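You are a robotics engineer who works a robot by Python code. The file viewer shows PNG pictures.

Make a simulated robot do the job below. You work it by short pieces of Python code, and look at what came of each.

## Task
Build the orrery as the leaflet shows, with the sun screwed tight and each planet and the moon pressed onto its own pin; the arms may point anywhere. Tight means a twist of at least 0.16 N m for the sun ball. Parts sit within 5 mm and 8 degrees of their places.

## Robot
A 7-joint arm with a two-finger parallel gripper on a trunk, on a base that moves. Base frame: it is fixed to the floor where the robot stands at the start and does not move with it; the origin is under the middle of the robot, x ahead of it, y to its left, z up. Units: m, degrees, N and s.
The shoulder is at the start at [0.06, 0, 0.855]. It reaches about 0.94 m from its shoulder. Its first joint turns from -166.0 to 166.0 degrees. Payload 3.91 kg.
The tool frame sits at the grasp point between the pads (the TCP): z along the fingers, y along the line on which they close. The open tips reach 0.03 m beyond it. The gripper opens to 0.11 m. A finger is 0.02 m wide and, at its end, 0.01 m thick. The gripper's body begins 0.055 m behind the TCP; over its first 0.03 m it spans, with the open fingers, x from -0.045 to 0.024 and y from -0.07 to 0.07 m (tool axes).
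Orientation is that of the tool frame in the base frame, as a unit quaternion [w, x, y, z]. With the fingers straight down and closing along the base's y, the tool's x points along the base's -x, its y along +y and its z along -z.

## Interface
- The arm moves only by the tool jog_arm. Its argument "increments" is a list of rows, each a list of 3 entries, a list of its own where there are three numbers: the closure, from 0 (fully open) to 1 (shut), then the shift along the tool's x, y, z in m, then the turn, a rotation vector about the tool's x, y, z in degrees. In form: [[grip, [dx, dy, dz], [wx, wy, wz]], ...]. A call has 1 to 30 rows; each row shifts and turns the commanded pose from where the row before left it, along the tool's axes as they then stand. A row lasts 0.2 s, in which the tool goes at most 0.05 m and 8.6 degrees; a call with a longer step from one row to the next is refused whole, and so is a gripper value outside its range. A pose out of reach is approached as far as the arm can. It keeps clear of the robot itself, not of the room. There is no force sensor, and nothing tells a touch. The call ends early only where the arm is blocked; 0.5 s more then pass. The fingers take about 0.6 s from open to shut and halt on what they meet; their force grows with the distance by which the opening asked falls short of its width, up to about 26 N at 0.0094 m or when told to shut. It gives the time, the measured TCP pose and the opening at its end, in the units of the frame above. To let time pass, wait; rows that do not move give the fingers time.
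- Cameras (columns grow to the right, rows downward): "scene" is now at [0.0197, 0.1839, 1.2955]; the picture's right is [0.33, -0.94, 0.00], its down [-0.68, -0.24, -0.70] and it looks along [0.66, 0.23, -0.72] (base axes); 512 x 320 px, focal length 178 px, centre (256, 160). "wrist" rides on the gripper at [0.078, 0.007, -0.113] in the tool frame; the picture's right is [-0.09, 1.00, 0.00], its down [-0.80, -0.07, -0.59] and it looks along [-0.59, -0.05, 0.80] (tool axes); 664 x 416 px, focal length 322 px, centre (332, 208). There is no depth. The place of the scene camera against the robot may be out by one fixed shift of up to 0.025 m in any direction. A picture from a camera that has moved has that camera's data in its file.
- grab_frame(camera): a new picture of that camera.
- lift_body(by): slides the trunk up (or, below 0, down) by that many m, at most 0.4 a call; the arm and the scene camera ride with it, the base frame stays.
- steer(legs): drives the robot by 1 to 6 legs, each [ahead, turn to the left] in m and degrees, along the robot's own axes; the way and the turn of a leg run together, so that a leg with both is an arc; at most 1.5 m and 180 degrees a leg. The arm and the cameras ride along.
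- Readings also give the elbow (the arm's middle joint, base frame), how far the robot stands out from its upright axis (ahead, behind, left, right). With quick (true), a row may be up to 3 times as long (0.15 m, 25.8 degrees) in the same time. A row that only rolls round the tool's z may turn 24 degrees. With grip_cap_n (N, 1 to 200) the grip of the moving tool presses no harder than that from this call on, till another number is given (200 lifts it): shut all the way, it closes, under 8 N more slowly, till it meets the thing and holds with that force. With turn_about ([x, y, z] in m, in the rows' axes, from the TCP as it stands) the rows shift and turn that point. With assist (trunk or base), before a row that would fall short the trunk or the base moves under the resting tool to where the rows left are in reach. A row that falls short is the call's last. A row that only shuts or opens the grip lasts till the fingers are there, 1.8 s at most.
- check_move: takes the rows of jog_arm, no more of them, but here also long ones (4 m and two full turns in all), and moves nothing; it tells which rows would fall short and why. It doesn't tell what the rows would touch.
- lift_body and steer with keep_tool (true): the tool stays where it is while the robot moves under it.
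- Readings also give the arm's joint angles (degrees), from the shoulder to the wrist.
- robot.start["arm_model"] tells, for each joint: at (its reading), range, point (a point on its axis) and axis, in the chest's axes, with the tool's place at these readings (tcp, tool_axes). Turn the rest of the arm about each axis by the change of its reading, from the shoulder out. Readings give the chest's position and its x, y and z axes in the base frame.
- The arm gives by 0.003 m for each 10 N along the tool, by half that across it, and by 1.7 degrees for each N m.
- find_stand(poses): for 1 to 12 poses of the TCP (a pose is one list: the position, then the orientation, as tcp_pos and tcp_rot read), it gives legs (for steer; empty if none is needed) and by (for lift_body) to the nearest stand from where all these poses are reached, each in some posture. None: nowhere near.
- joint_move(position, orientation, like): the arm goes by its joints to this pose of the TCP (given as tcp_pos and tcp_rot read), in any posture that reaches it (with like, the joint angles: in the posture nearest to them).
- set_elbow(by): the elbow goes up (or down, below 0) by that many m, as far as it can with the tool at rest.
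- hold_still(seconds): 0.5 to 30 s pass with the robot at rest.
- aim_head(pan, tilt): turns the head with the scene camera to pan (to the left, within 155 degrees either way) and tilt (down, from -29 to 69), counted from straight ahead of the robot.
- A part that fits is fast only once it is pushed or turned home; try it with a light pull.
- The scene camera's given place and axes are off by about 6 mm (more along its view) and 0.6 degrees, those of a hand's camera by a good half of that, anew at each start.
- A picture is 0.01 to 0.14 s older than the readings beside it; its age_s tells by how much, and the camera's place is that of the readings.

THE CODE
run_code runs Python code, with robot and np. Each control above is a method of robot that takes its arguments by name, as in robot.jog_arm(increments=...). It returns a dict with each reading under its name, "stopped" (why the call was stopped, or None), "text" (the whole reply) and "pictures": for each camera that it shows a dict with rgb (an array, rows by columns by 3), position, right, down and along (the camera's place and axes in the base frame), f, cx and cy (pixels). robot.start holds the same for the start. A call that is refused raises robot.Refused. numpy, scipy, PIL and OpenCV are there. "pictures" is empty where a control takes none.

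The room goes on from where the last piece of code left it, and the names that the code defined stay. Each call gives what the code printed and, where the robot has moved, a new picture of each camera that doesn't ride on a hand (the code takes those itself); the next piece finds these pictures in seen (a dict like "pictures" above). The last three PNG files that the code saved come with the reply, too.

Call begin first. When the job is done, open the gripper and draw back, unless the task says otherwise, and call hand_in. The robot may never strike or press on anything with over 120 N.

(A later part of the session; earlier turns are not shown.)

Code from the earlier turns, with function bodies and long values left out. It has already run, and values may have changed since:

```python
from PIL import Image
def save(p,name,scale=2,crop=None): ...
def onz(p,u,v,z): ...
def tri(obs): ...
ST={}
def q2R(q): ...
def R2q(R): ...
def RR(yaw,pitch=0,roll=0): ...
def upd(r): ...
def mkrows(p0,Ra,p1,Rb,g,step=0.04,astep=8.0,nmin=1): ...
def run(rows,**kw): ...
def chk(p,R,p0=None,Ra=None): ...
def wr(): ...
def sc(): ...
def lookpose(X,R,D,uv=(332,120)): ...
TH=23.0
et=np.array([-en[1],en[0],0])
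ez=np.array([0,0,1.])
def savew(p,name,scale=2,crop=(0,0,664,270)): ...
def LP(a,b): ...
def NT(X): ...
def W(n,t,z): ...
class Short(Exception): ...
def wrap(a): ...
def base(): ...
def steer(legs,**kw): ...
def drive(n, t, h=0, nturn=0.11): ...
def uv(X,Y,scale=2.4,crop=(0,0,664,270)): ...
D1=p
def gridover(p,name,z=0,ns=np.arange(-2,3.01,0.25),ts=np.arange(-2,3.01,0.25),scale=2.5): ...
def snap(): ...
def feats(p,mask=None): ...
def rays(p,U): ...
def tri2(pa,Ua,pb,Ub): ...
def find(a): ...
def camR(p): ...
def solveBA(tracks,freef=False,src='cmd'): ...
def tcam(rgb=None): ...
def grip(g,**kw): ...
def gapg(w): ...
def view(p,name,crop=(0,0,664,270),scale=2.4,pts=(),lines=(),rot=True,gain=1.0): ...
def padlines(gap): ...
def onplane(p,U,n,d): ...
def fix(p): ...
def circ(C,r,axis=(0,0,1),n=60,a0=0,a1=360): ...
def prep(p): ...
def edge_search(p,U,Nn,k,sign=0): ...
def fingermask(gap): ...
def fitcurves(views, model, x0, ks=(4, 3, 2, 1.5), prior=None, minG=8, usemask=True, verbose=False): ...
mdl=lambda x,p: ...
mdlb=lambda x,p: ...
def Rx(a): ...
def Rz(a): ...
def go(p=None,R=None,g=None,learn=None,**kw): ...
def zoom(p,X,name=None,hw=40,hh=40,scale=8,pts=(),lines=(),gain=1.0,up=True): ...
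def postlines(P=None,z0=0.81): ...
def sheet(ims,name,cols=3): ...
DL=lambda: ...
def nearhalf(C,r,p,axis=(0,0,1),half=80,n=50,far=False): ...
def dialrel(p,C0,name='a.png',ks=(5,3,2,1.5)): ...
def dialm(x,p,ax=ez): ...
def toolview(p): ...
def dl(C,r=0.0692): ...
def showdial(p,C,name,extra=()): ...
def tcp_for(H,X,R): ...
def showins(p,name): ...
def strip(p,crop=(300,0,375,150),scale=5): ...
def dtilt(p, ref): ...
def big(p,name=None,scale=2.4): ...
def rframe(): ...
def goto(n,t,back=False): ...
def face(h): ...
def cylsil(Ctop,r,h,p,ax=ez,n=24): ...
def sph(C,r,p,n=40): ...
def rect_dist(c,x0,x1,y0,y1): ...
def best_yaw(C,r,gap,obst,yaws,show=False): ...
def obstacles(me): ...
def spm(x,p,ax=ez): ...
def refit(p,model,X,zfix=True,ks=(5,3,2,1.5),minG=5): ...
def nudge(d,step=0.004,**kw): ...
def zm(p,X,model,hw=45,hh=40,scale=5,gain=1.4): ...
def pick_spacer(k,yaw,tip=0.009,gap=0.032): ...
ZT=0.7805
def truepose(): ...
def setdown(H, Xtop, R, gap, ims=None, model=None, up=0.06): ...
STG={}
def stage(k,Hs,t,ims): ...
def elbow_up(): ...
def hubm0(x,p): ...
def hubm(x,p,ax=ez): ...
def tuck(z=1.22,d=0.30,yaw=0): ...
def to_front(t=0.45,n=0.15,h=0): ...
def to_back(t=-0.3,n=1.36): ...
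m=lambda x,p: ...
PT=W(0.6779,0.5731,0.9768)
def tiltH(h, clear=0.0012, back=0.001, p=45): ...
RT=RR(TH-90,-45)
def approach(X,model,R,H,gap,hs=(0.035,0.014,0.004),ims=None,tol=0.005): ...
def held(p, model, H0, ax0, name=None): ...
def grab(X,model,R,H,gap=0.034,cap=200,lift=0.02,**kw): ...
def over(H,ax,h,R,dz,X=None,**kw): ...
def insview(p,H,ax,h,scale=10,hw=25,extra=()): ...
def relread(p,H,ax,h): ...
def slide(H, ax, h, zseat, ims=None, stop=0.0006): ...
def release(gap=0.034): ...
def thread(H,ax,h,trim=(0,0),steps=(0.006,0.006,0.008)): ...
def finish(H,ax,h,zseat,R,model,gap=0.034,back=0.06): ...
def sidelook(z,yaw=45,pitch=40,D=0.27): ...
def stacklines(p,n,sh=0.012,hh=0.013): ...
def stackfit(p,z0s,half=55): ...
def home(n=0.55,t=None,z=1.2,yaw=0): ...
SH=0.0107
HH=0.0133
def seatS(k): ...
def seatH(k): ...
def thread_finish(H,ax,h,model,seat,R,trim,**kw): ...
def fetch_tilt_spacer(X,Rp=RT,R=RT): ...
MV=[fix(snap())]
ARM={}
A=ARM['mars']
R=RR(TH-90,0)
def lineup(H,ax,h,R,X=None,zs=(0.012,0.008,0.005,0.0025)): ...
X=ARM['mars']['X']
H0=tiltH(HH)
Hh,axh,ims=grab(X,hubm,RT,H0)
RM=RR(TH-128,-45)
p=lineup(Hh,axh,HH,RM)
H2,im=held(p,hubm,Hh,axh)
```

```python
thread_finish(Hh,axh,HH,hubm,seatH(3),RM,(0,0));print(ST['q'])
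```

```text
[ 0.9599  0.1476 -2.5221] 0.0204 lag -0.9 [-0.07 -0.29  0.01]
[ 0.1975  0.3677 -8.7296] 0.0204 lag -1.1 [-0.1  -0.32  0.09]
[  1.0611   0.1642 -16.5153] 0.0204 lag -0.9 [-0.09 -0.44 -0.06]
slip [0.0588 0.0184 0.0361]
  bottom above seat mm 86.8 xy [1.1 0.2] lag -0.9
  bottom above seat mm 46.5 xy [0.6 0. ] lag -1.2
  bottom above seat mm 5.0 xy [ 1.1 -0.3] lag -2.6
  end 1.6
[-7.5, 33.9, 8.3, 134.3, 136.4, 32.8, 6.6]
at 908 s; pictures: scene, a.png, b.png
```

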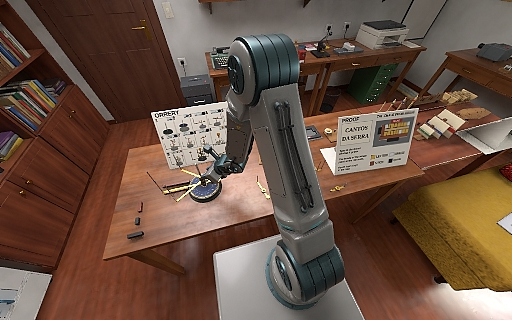

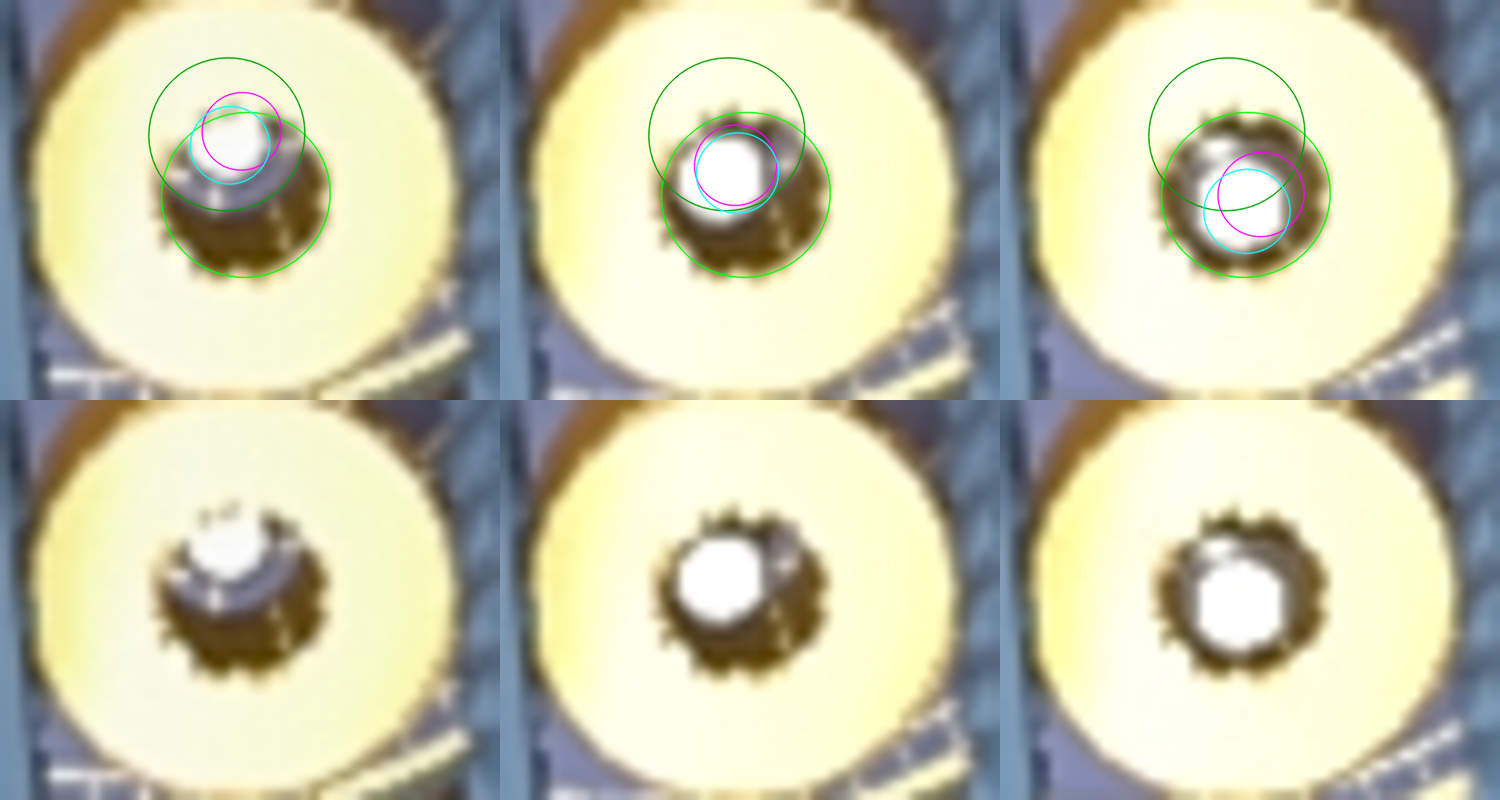

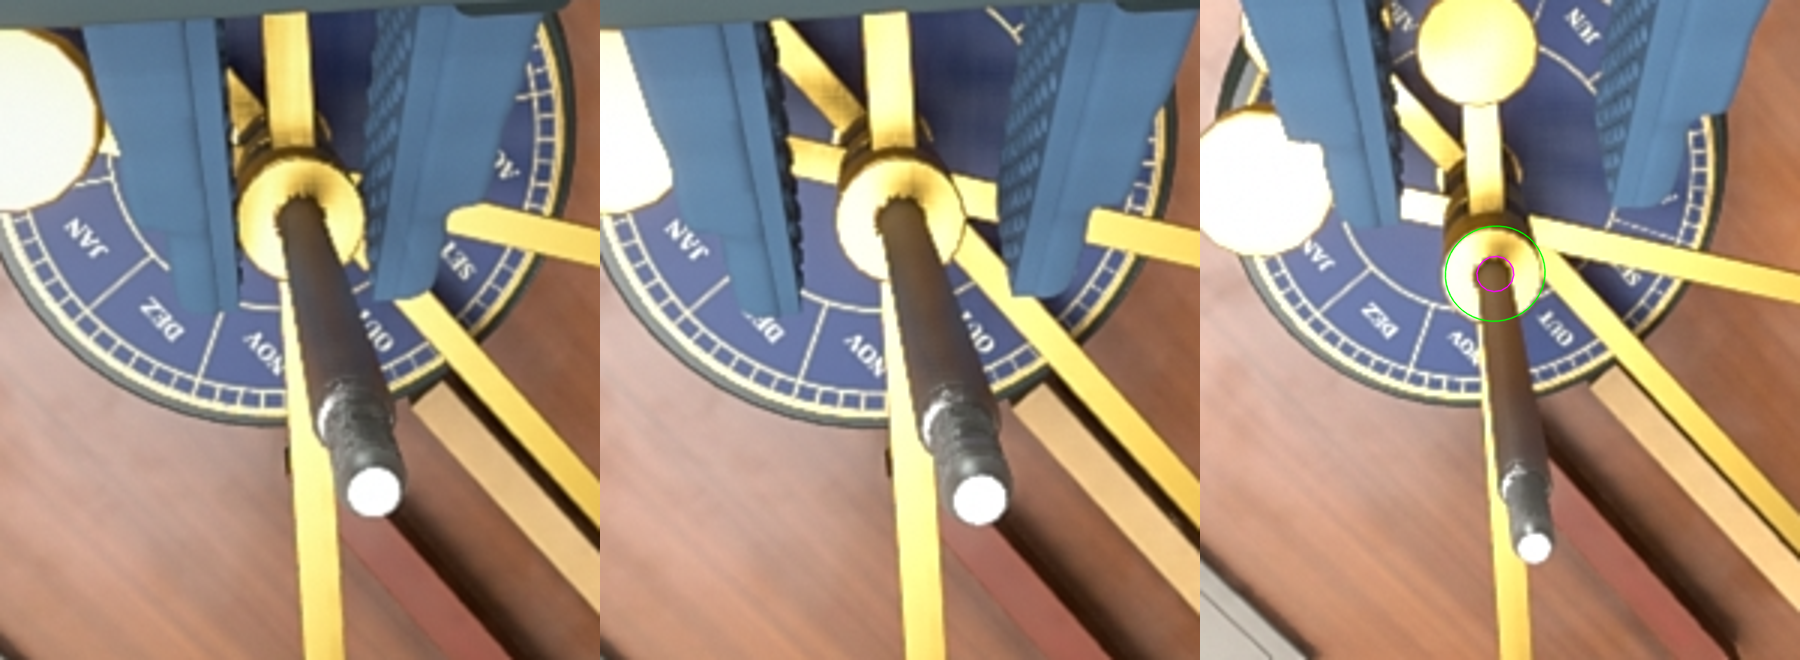

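```python
go(ST['cp']+W(-0.01,-0.02,0.11),step=0.02);go(W(0.62,0.42,1.12),RR(TH-90,-20));print(ST['q']);home(0.55,0.30,1.15,yaw=-90)
R30=RR(TH-90,-30)
def fetch_tilt_spacer(X,Rp,R,p=30):
    X=np.r_[X[:2],ZT+SH];H0=tiltH(SH,p=p,back=-0.004)
    H0=np.array([-0.001,0,0.03-0.0012/np.cos(np.radians(p))-0.009*np.tan(np.radians(p))])-np.array([0,0,0])
    # point of the axis at table height + clearance, then up to the top face
    ax=Rp.T@ez;corner=np.array([-0.01,0,0.03]);hz=np.cross([0,1,0],ax)
    if hz[2]<0: hz=-hz
    H0=corner+hz*0.003+ax*(SH-0.0012);print('H0',H0)
    go(X-Rp@H0+ez*0.2,Rp,g=gapg(0.034));print(ST['q'])
    H,ax,ims=grab(X,spm,Rp,H0)
    go(np.r_[ST['cp'][:2],1.06],step=0.03)
    over(H,ax,SH,R,0.05,step=0.03)
    p=lineup(H,ax,SH,R);H2,im=held(p,spm,H,ax);print('slip',(H2-H)*1000,ST['q'])
    sheet(ims+[im],'b.png',4);Image.fromarray(insview(p,H,ax,SH)).save('a.png')
    return H,ax
Hh,axh=fetch_tilt_spacer(STG[6],R30,R30)
```

```text
[3.5, 11.0, 8.2, 117.3, 23.3, 52.6, 80.1]
[6.0, -2.0, 1.9, 124.9, 0.0, 57.1, 85.7] [0.5496 0.2998 1.1499]
H0 [-0.0027  0.      0.0233]
[31.6, 38.8, -3.2, 95.3, 28.8, 67.2, 38.8]
grasp error (n,t,z mm) [ 0.6 -0.7  1.6]
gap 0.0207 held at [-0.0025  0.0004  0.0216] shift mm [-0.1  0.4 -0. ]
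read offset [-0.8625  0.3527  1.882 ]
slip [-0.2476 -0.6386 -0.1881] [-7.5, 32.6, 11.6, 108.7, 39.4, 36.9, 75.0]
at 933 s; pictures: scene, b.png, a.png
```

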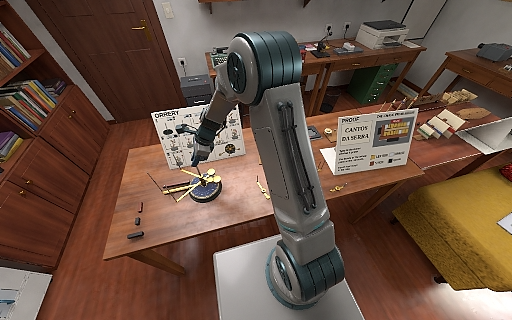

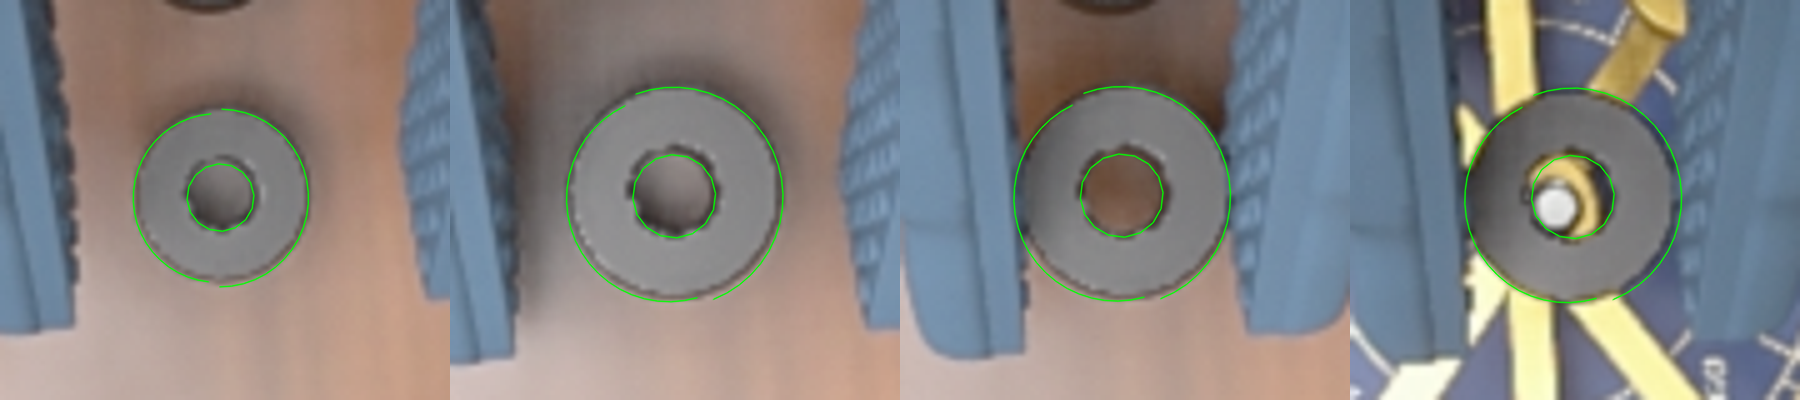

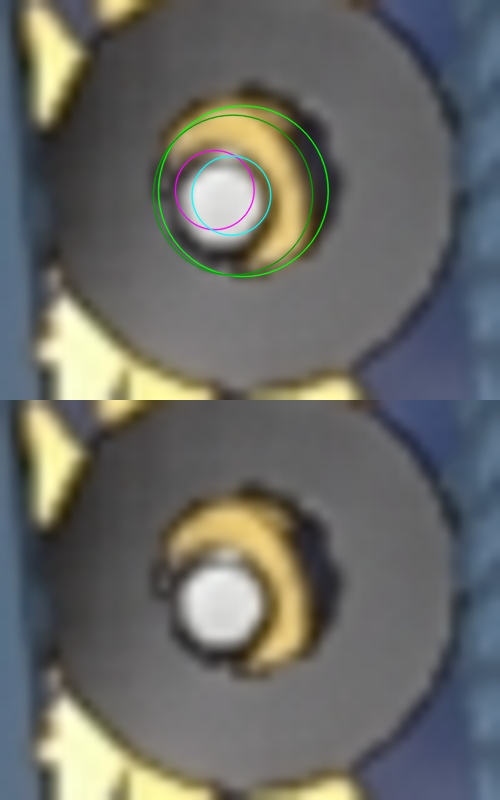

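```python
Hh=held(fix(snap()),spm,Hh,axh)[0]
thread_finish(Hh,axh,SH,spm,seatS(4),R30,(0.0005,0.0006))
```

```text
[-0.3019  0.4319 -5.2326] 0.0207 lag -1.7 [ 0.04 -0.02  0.14]
[-0.7682 -1.1882 -9.7345] 0.0207 lag -0.2 [ 0.04 -0.02  0.14]
[ -0.5749   0.1863 -18.0921] 0.0207 lag -0.6 [ 0.28 -0.28 -0.02]
slip [0.0115 0.8606 0.0645]
NOT FINISHED
at 937 s; pictures: scene, a.png
```

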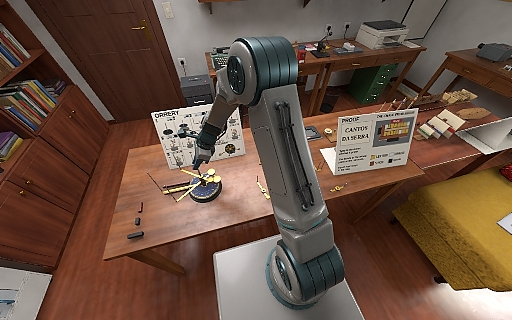

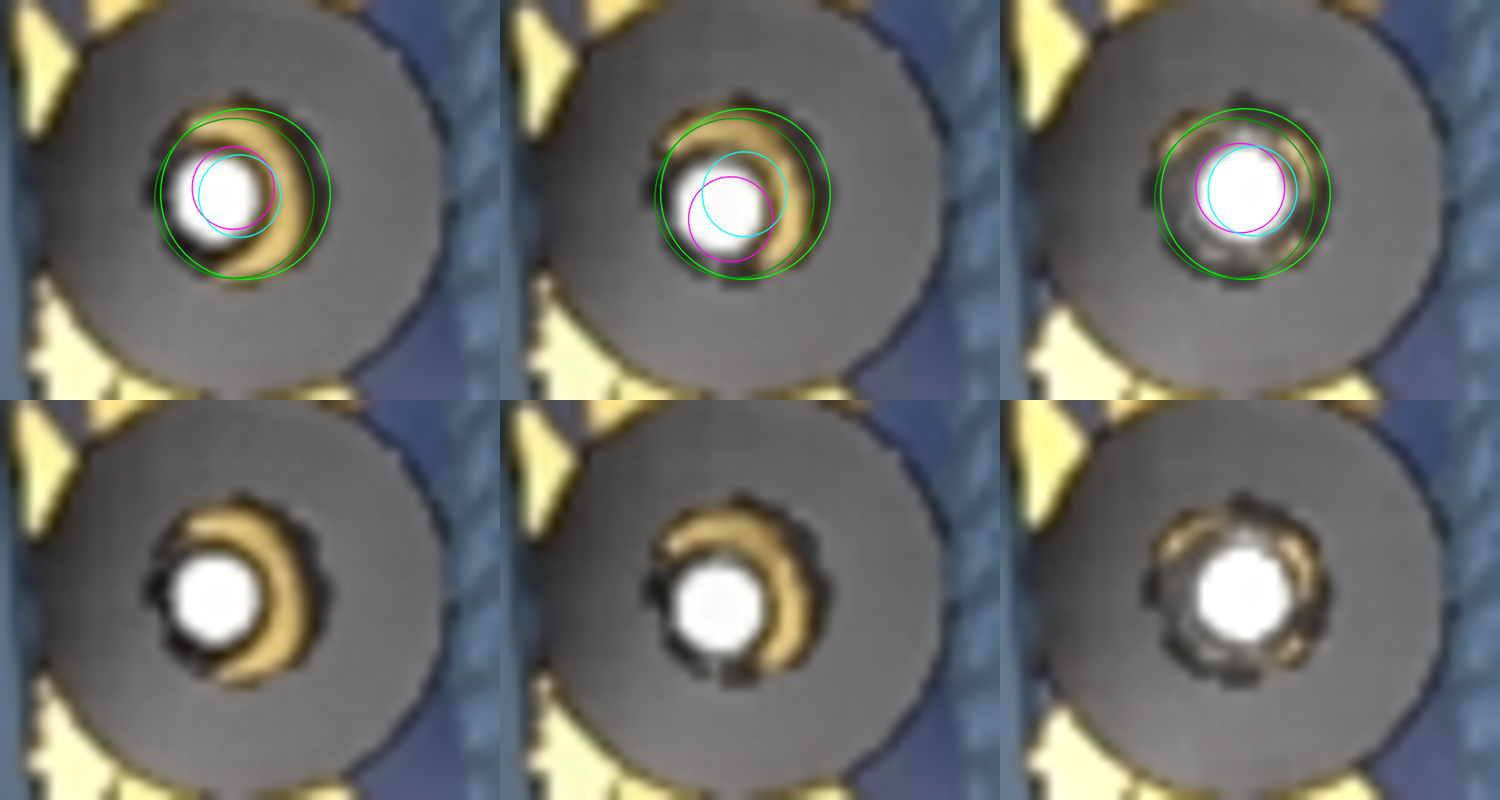

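```python
finish(Hh,axh,SH,seatS(4),R30,spm)
go(ST['cp']+W(0,-0.02,0.10),step=0.02);go(W(0.6,0.35,1.14),RR(TH-45,0));home(0.55,0.25,1.15)
A=ARM['earth'];R=RR(TH+A['az']+180,0);X=A['X'];H0=np.array([0,0,0.03-0.012])
go(X-R@H0+ez*0.27+et*0.05,R,g=gapg(0.034));print(ST['q'],NT(ST['r']['elbow']),chk(X-R@H0,R))
go(X-R@H0+ez*0.15,R,step=0.025);print(ST['q'],NT(ST['r']['elbow']))
robot.aim_head(pan=-40,tilt=45);save(sc(),'c.png',3)
```

```text
bottom above seat mm 71.9 xy [-0.6  0.2] lag -0.6
  bottom above seat mm 33.9 xy [-0.   0.1] lag 1.4
  bottom above seat mm 3.2 xy [-0.  -0.1] lag 0.1
  end 2.8
[9.0, -0.8, -3.4, 123.8, 0.2, 57.2, -12.6] [0.5488 0.2498 1.1501]
[26.5, 36.4, -5.6, 81.2, 4.0, 62.5, -33.0] [0.438  0.207  1.4154] every row is in reach
[30.4, 48.4, -5.2, 80.1, 4.7, 51.5, -36.3] [0.4766 0.1648 1.3545]
at 956 s; pictures: scene, b.png, c.png
```

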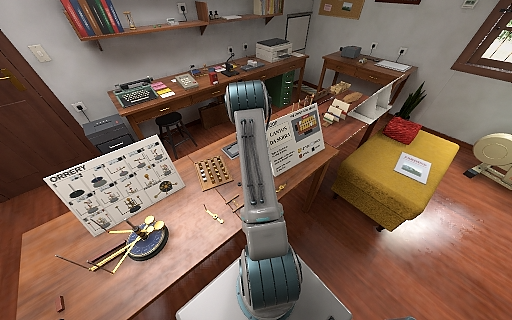

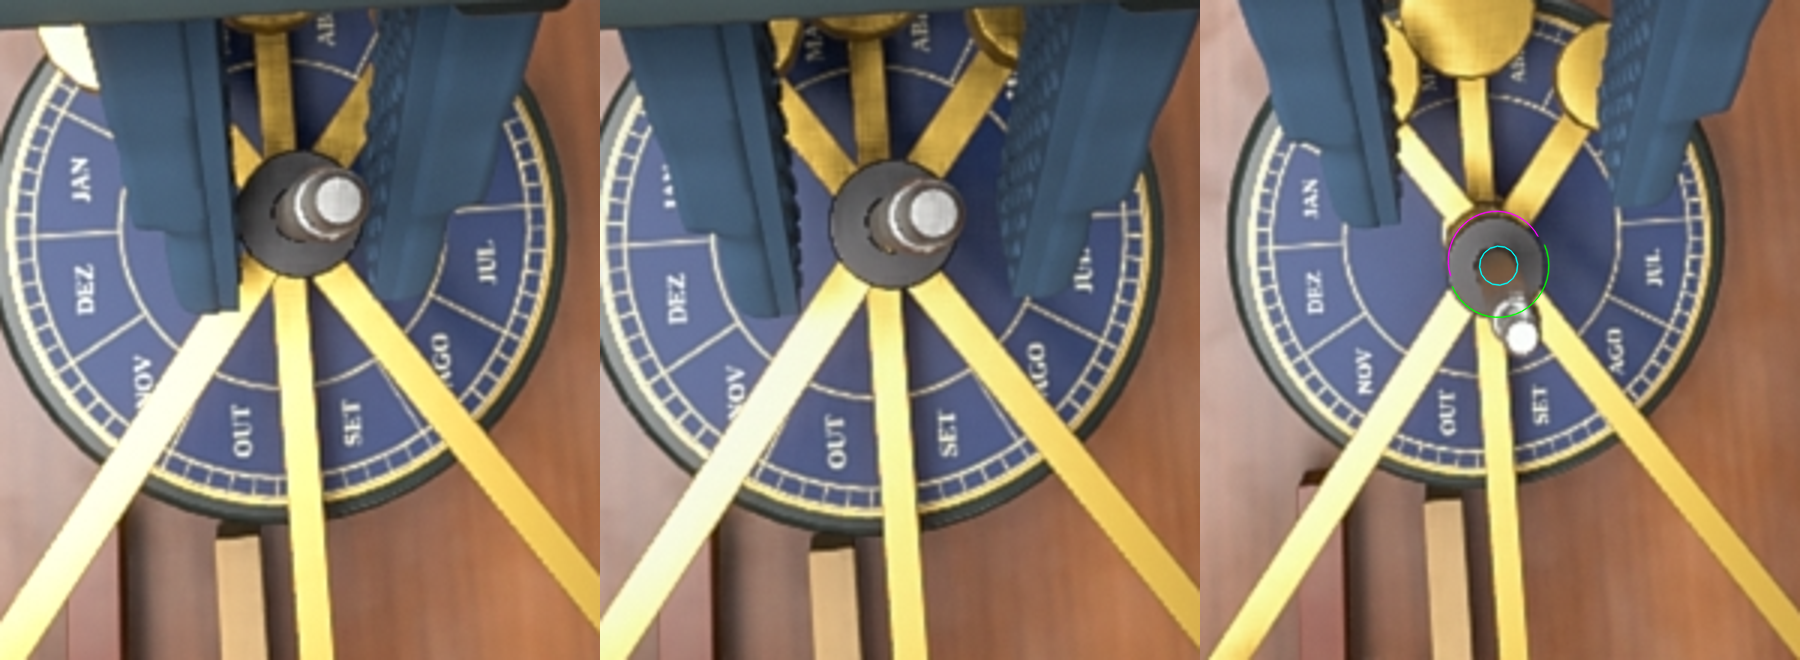

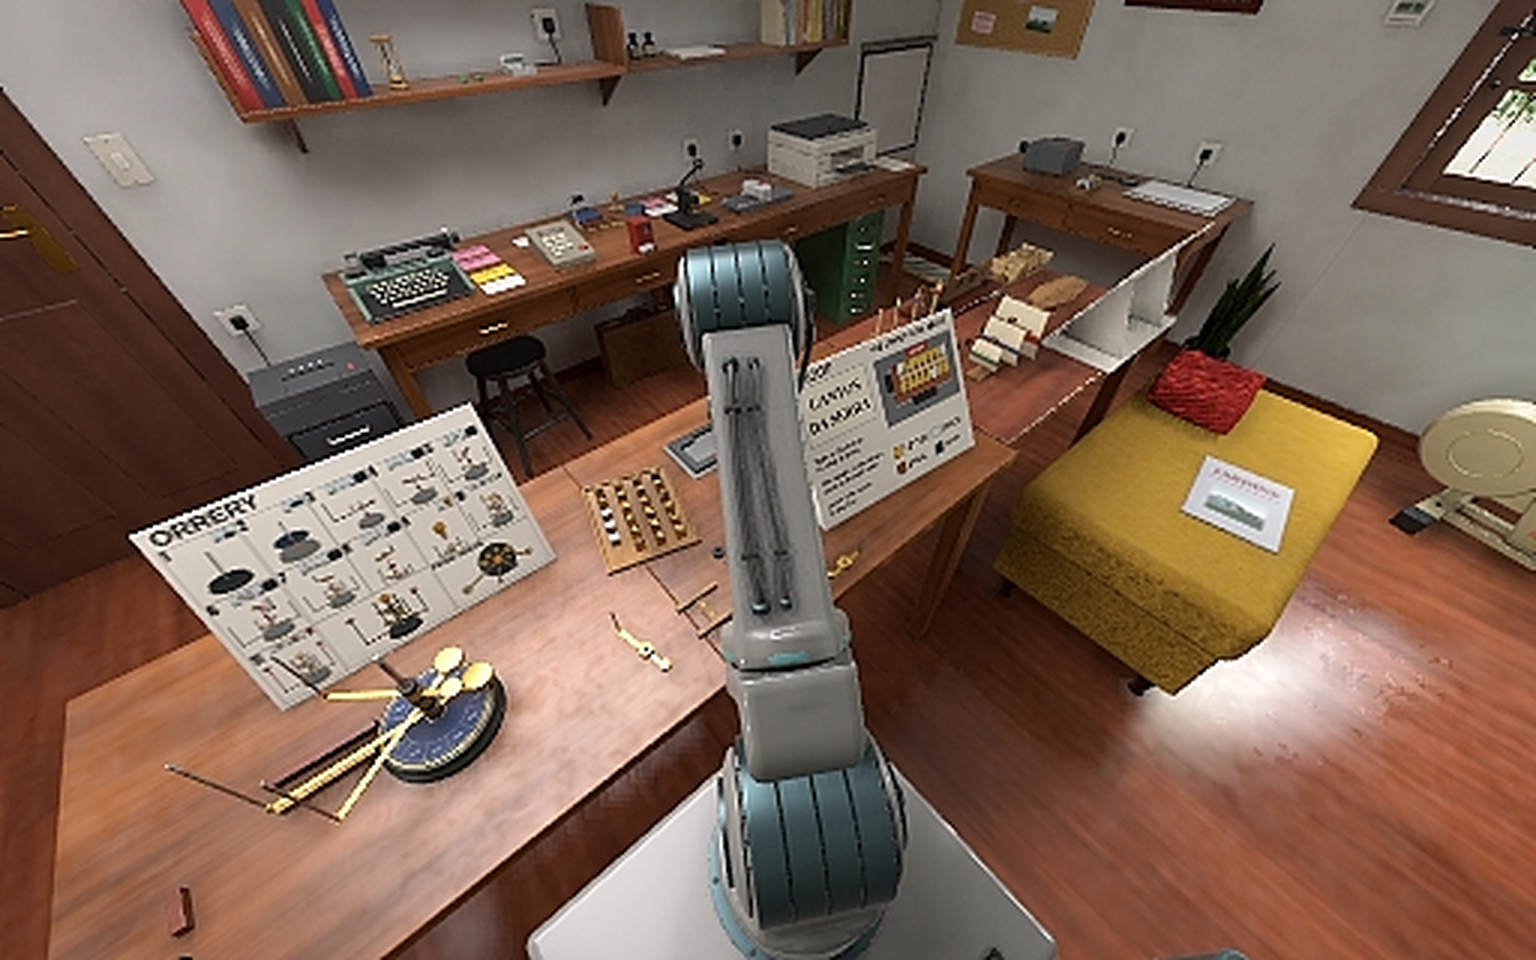

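```python
robot.aim_head(pan=5,tilt=55)
Hh,axh,ims=grab(X,hubm,R,H0)
go(ST['cp']+W(0,0.04,0.05),step=0.015);go(np.r_[ST['cp'][:2],1.08],step=0.025)
RE=RR(TH+15,0)
over(Hh,axh,HH,RE,0.06,step=0.03);print(ST['q'])
p=lineup(Hh,axh,HH,RE);H2,im=held(p,hubm,Hh,axh);print((H2-Hh)*1000)
sheet(ims+[im],'b.png',4)
def insview(p,H,ax,h,scale=10,hw=25,extra=()):
    R=p['R'];T=p['P']+R@H;Bm=T-R@ax*h
    L=[(circ(T,0.0042,R@ax),(0,255,0)),(circ(Bm,0.0042,R@ax),(0,160,0)),(circ(PT,0.0021),(255,0,255)),(circ(np.r_[Bm[:2],PT[2]],0.0021),(0,255,255))]+list(extra)
    if abs(ax[2])>0.95:
        L+=[(np.array([np.r_[Bm[:2],Bm[2]],np.r_[Bm[:2],0.9]]),(0,255,255)),(np.array([PT,np.r_[PT[:2],0.9]]),(255,0,255))]
        return np.hstack([zoom(p,T-ez*0.03,hw=30,hh=65,scale=5,lines=l,up=False,gain=1.2) for l in (L,())])
    return np.vstack([zoom(p,T,hw=hw,hh=hw-5,scale=scale,lines=L,up=False,gain=1.2),zoom(p,T,hw=hw,hh=hw-5,scale=scale,up=False,gain=1.2)])
Image.fromarray(insview(p,Hh,axh,HH)).save('a.png')
```

```text
grasp error (n,t,z mm) [ 1.7  0.  -1.5]
gap 0.0207 held at [-0.0017 -0.0003  0.0195] shift mm [ 0.  -0.3 -0. ]
[-23.4, 29.3, 6.8, 96.0, -4.1, 54.8, 16.5]
read offset [0.1975 0.0615 4.2977]
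[-0.0958  0.0588 -0.0537]
at 978 s; pictures: scene, b.png, a.png
```

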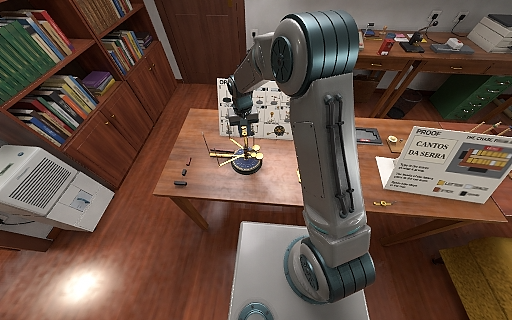

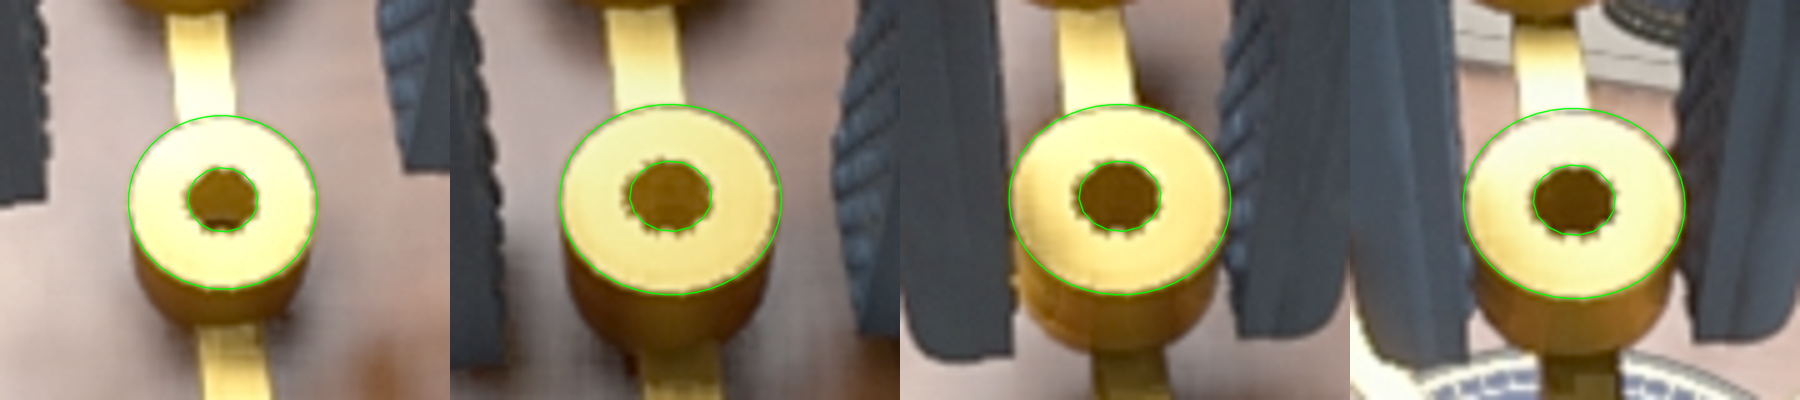

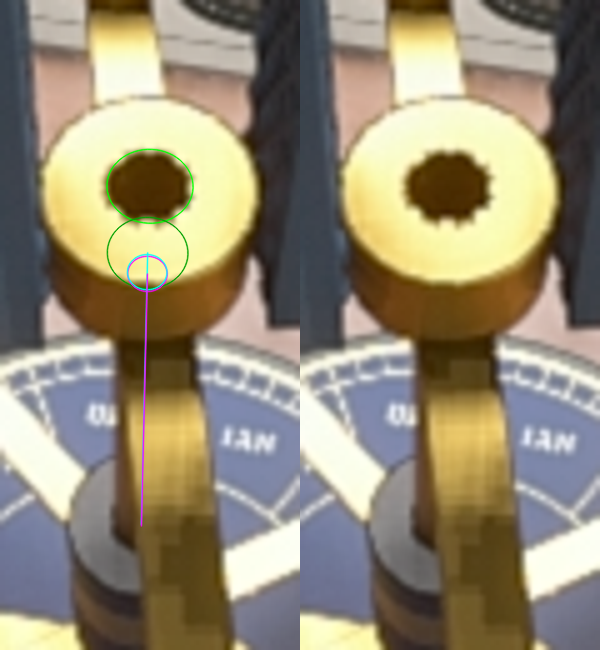

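```python
thread(Hh,axh,HH,steps=(0.006,0.004,0.005))
```

```text
[ 0.2163 -0.1407 -3.0984] 0.0207 lag -0.8 [ 0.    0.   -0.08]
[ 0.6298 -0.1086 -6.7062] 0.0207 lag -0.5 [-0.11 -0.04 -0.08]
[  0.1636  -1.5057 -11.2043] 0.0207 lag 0.0 [ 0.    0.   -0.08]
at 981 s; pictures: scene, a.png
```

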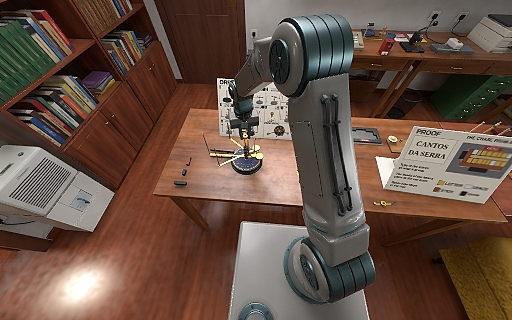

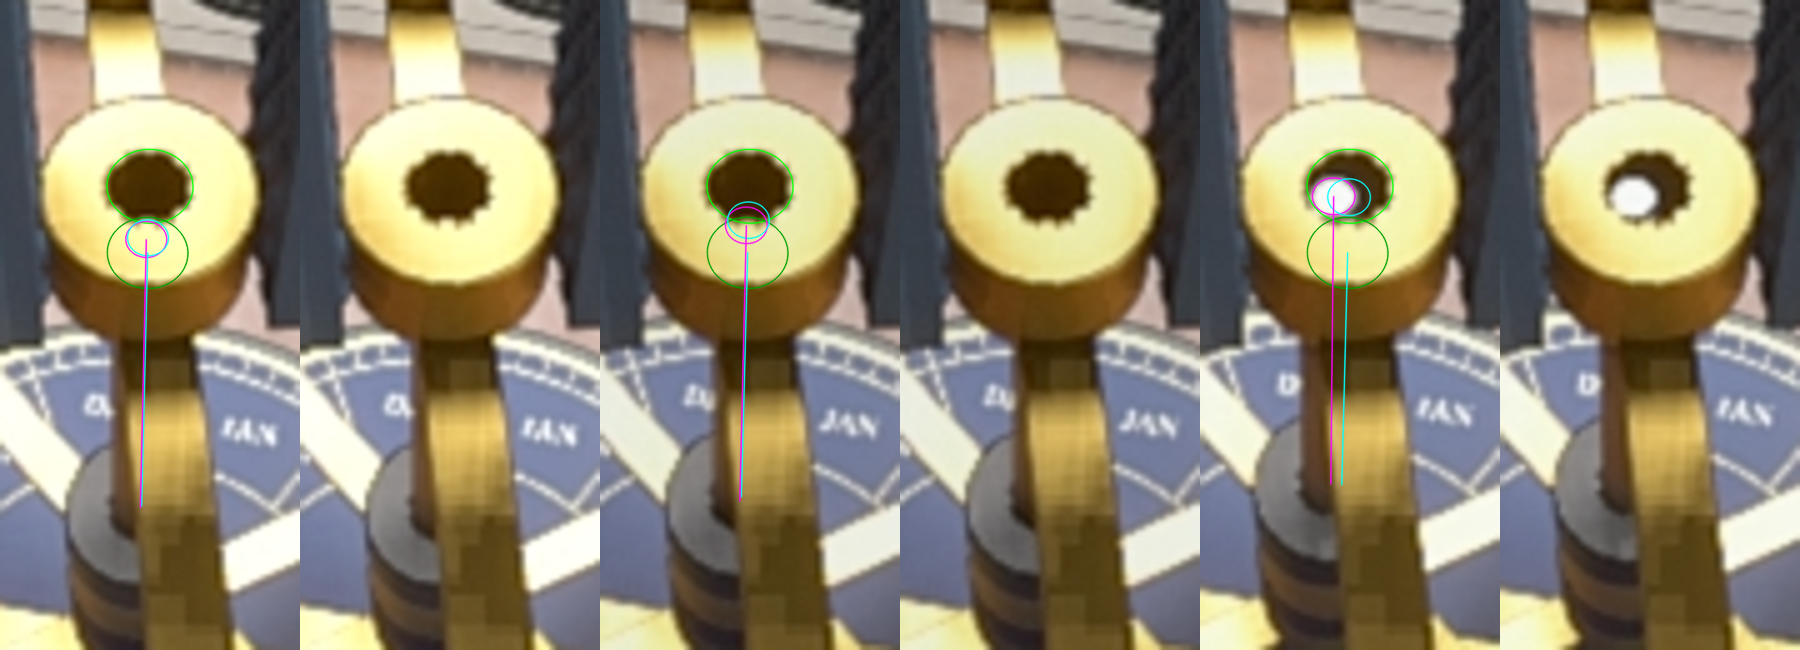

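```python
thread(Hh,axh,HH,trim=(0,0.0008),steps=(0.004,0.006))
p=fix(snap());e=relread(p,Hh,axh,HH);H2,im=held(p,hubm,Hh,axh);print((H2-Hh)*1000)
if e[2]<-18 and np.linalg.norm(H2-Hh)<0.0008: finish(Hh,axh,HH,seatH(4),RE,hubm,back=0.1)
```

```text
[ -0.3814   0.0726 -13.7691] 0.0207 lag 2.0 [ 0.22 -0.29 -0.08]
[  0.2791  -0.2909 -21.6684] 0.0207 lag 0.1 [-0.07 -0.15  0.07]
[-0.0017 -0.1452 -0.011 ]
  bottom above seat mm 57.6 xy [ 0.3 -0.3] lag 0.1
  bottom above seat mm 18.7 xy [-0.   0.3] lag 1.2
  bottom above seat mm 3.6 xy [0.6 0.6] lag 0.2
  end 1.2
at 991 s; pictures: scene, a.png, b.png
```

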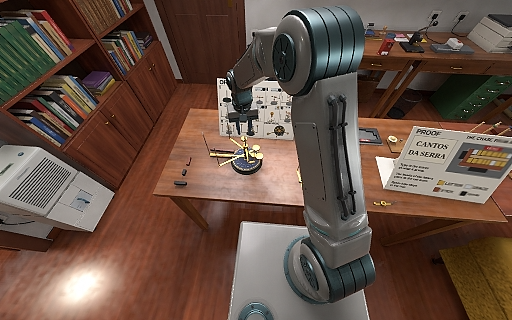

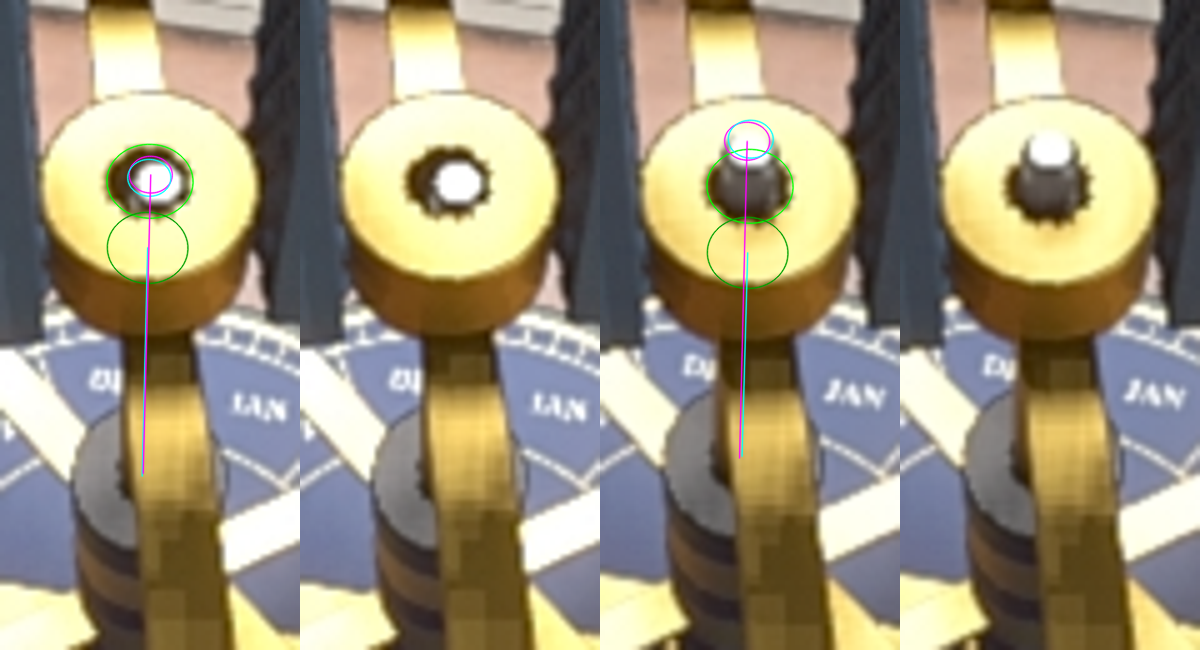

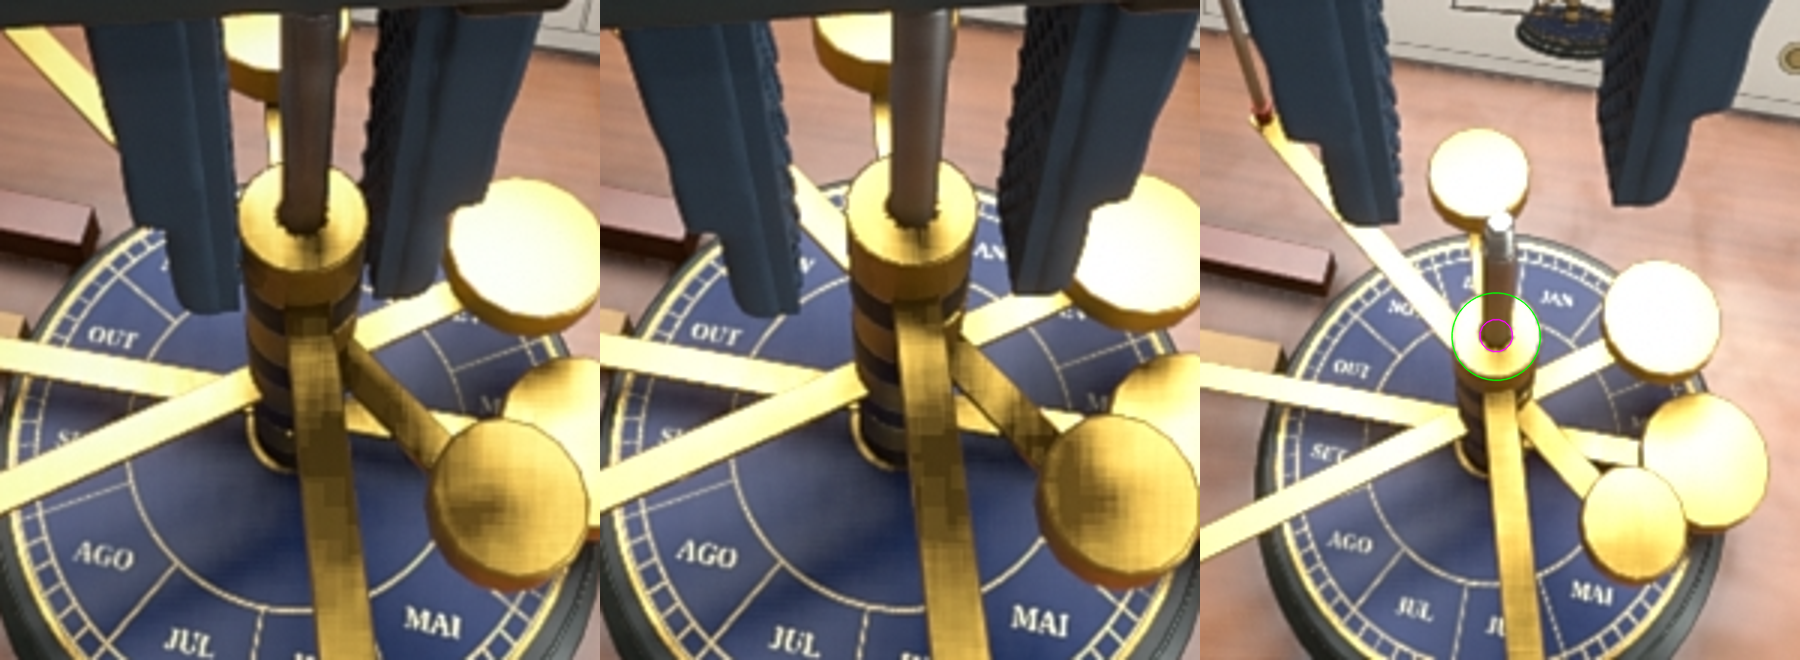

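```python
def fetch_vert(X,model,h,yawp,yawi,depth=None):
    X=np.r_[X[:2],ZT+h];H0=np.array([0,0,0.03-(h-0.0013)]);Rp=RR(TH+yawp,0);R=RR(TH+yawi,0)
    go(np.r_[ST['cp'][:2],max(1.08,ST['cp'][2])],step=0.03)
    go(np.r_[X[:2],1.08],Rp,g=gapg(0.034));elbow_up();go(X-Rp@H0+ez*0.1,Rp,step=0.03);print(ST['q'])
    H,ax,ims=grab(X,model,Rp,H0)
    go(np.r_[ST['cp'][:2],1.08],step=0.025)
    over(H,ax,h,R,0.07,step=0.03)
    p=lineup(H,ax,h,R);H2,im=held(p,model,H,ax);print('slip',(H2-H)*1000,ST['q'])
    sheet(ims+[im],'b.png',4);Image.fromarray(insview(p,H,ax,h)).save('a.png')
    return H,ax,R
Hh,axh,Ri=fetch_vert(STG[5],spm,SH,-90,-60)
```

```text
[24.0, 42.4, -3.7, 104.9, 5.1, 33.0, 58.8]
grasp error (n,t,z mm) [ 0.2 -0.3 -1.7]
gap 0.0202 held at [-0.0005 -0.0001  0.0221] shift mm [-0.2 -0.1 -0.1]
read offset [ 0.5872 -0.6942  2.6238]
slip [0.2133 0.2106 0.1377] [-20.1, 34.5, 11.1, 98.6, -8.7, 47.7, 95.0]
at 1017 s; pictures: scene, b.png, a.png
```

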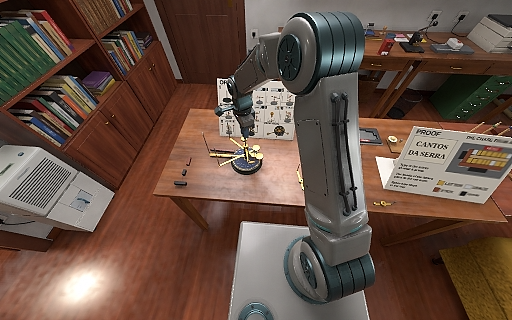

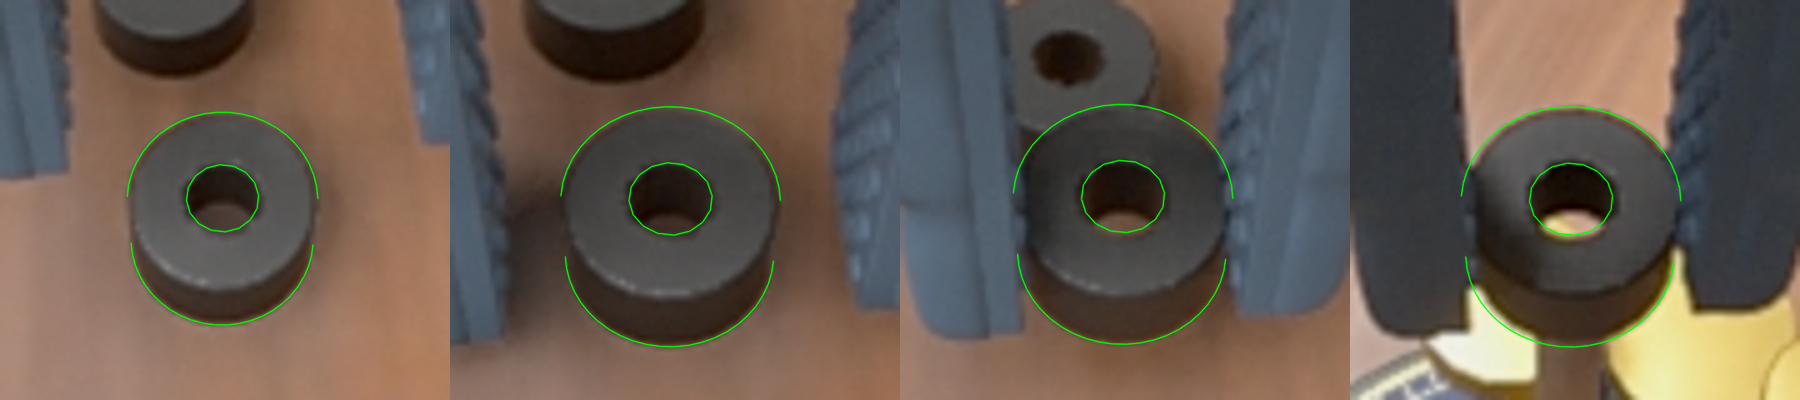

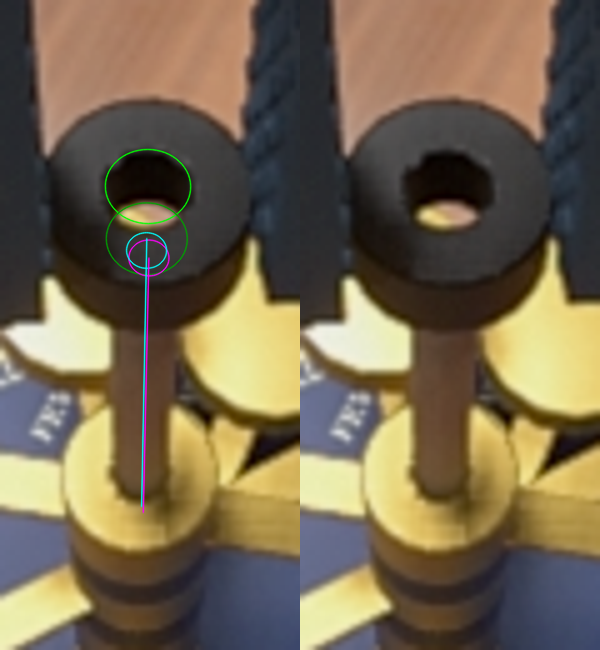

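```python
def thread_finish(H,ax,h,model,seat,R,trim,steps=(0.006,0.006,0.008),**kw):
    ref=fix(snap());thread(H,ax,h,trim=trim,steps=steps)
    p=fix(snap());H1,_=held(ref,model,H,ax);H2,im=held(p,model,H,ax);print('slip',(H2-H1)*1000)
    if relread(p,H,ax,h)[2]<-15 and np.linalg.norm(H2-H1)<0.0009: finish(H,ax,h,seat,R,model,**kw)
    else: print('NOT FINISHED')
thread_finish(Hh,axh,SH,spm,seatS(5),Ri,(-0.0002,0.0003),back=0.09)
```

```text
[ 0.0481 -0.1253 -5.1343] 0.0202 lag 0.0 [-0.07 -0.22 -0.09]
[-0.7661  0.711  -9.7456] 0.0202 lag 1.4 [-0.07 -0.22 -0.09]
[ -0.4361   0.023  -15.3264] 0.0202 lag 3.8 [ 0.22 -0.43 -0.2 ]
slip [0.001  0.0029 0.0008]
  bottom above seat mm 50.7 xy [-0.4  0. ] lag 3.8
  bottom above seat mm 8.4 xy [ 0.9 -0. ] lag 1.5
  bottom above seat mm 4.6 xy [ 0.4 -0.5] lag 1.6
  end 4.3
at 1028 s; pictures: scene, a.png, b.png
```

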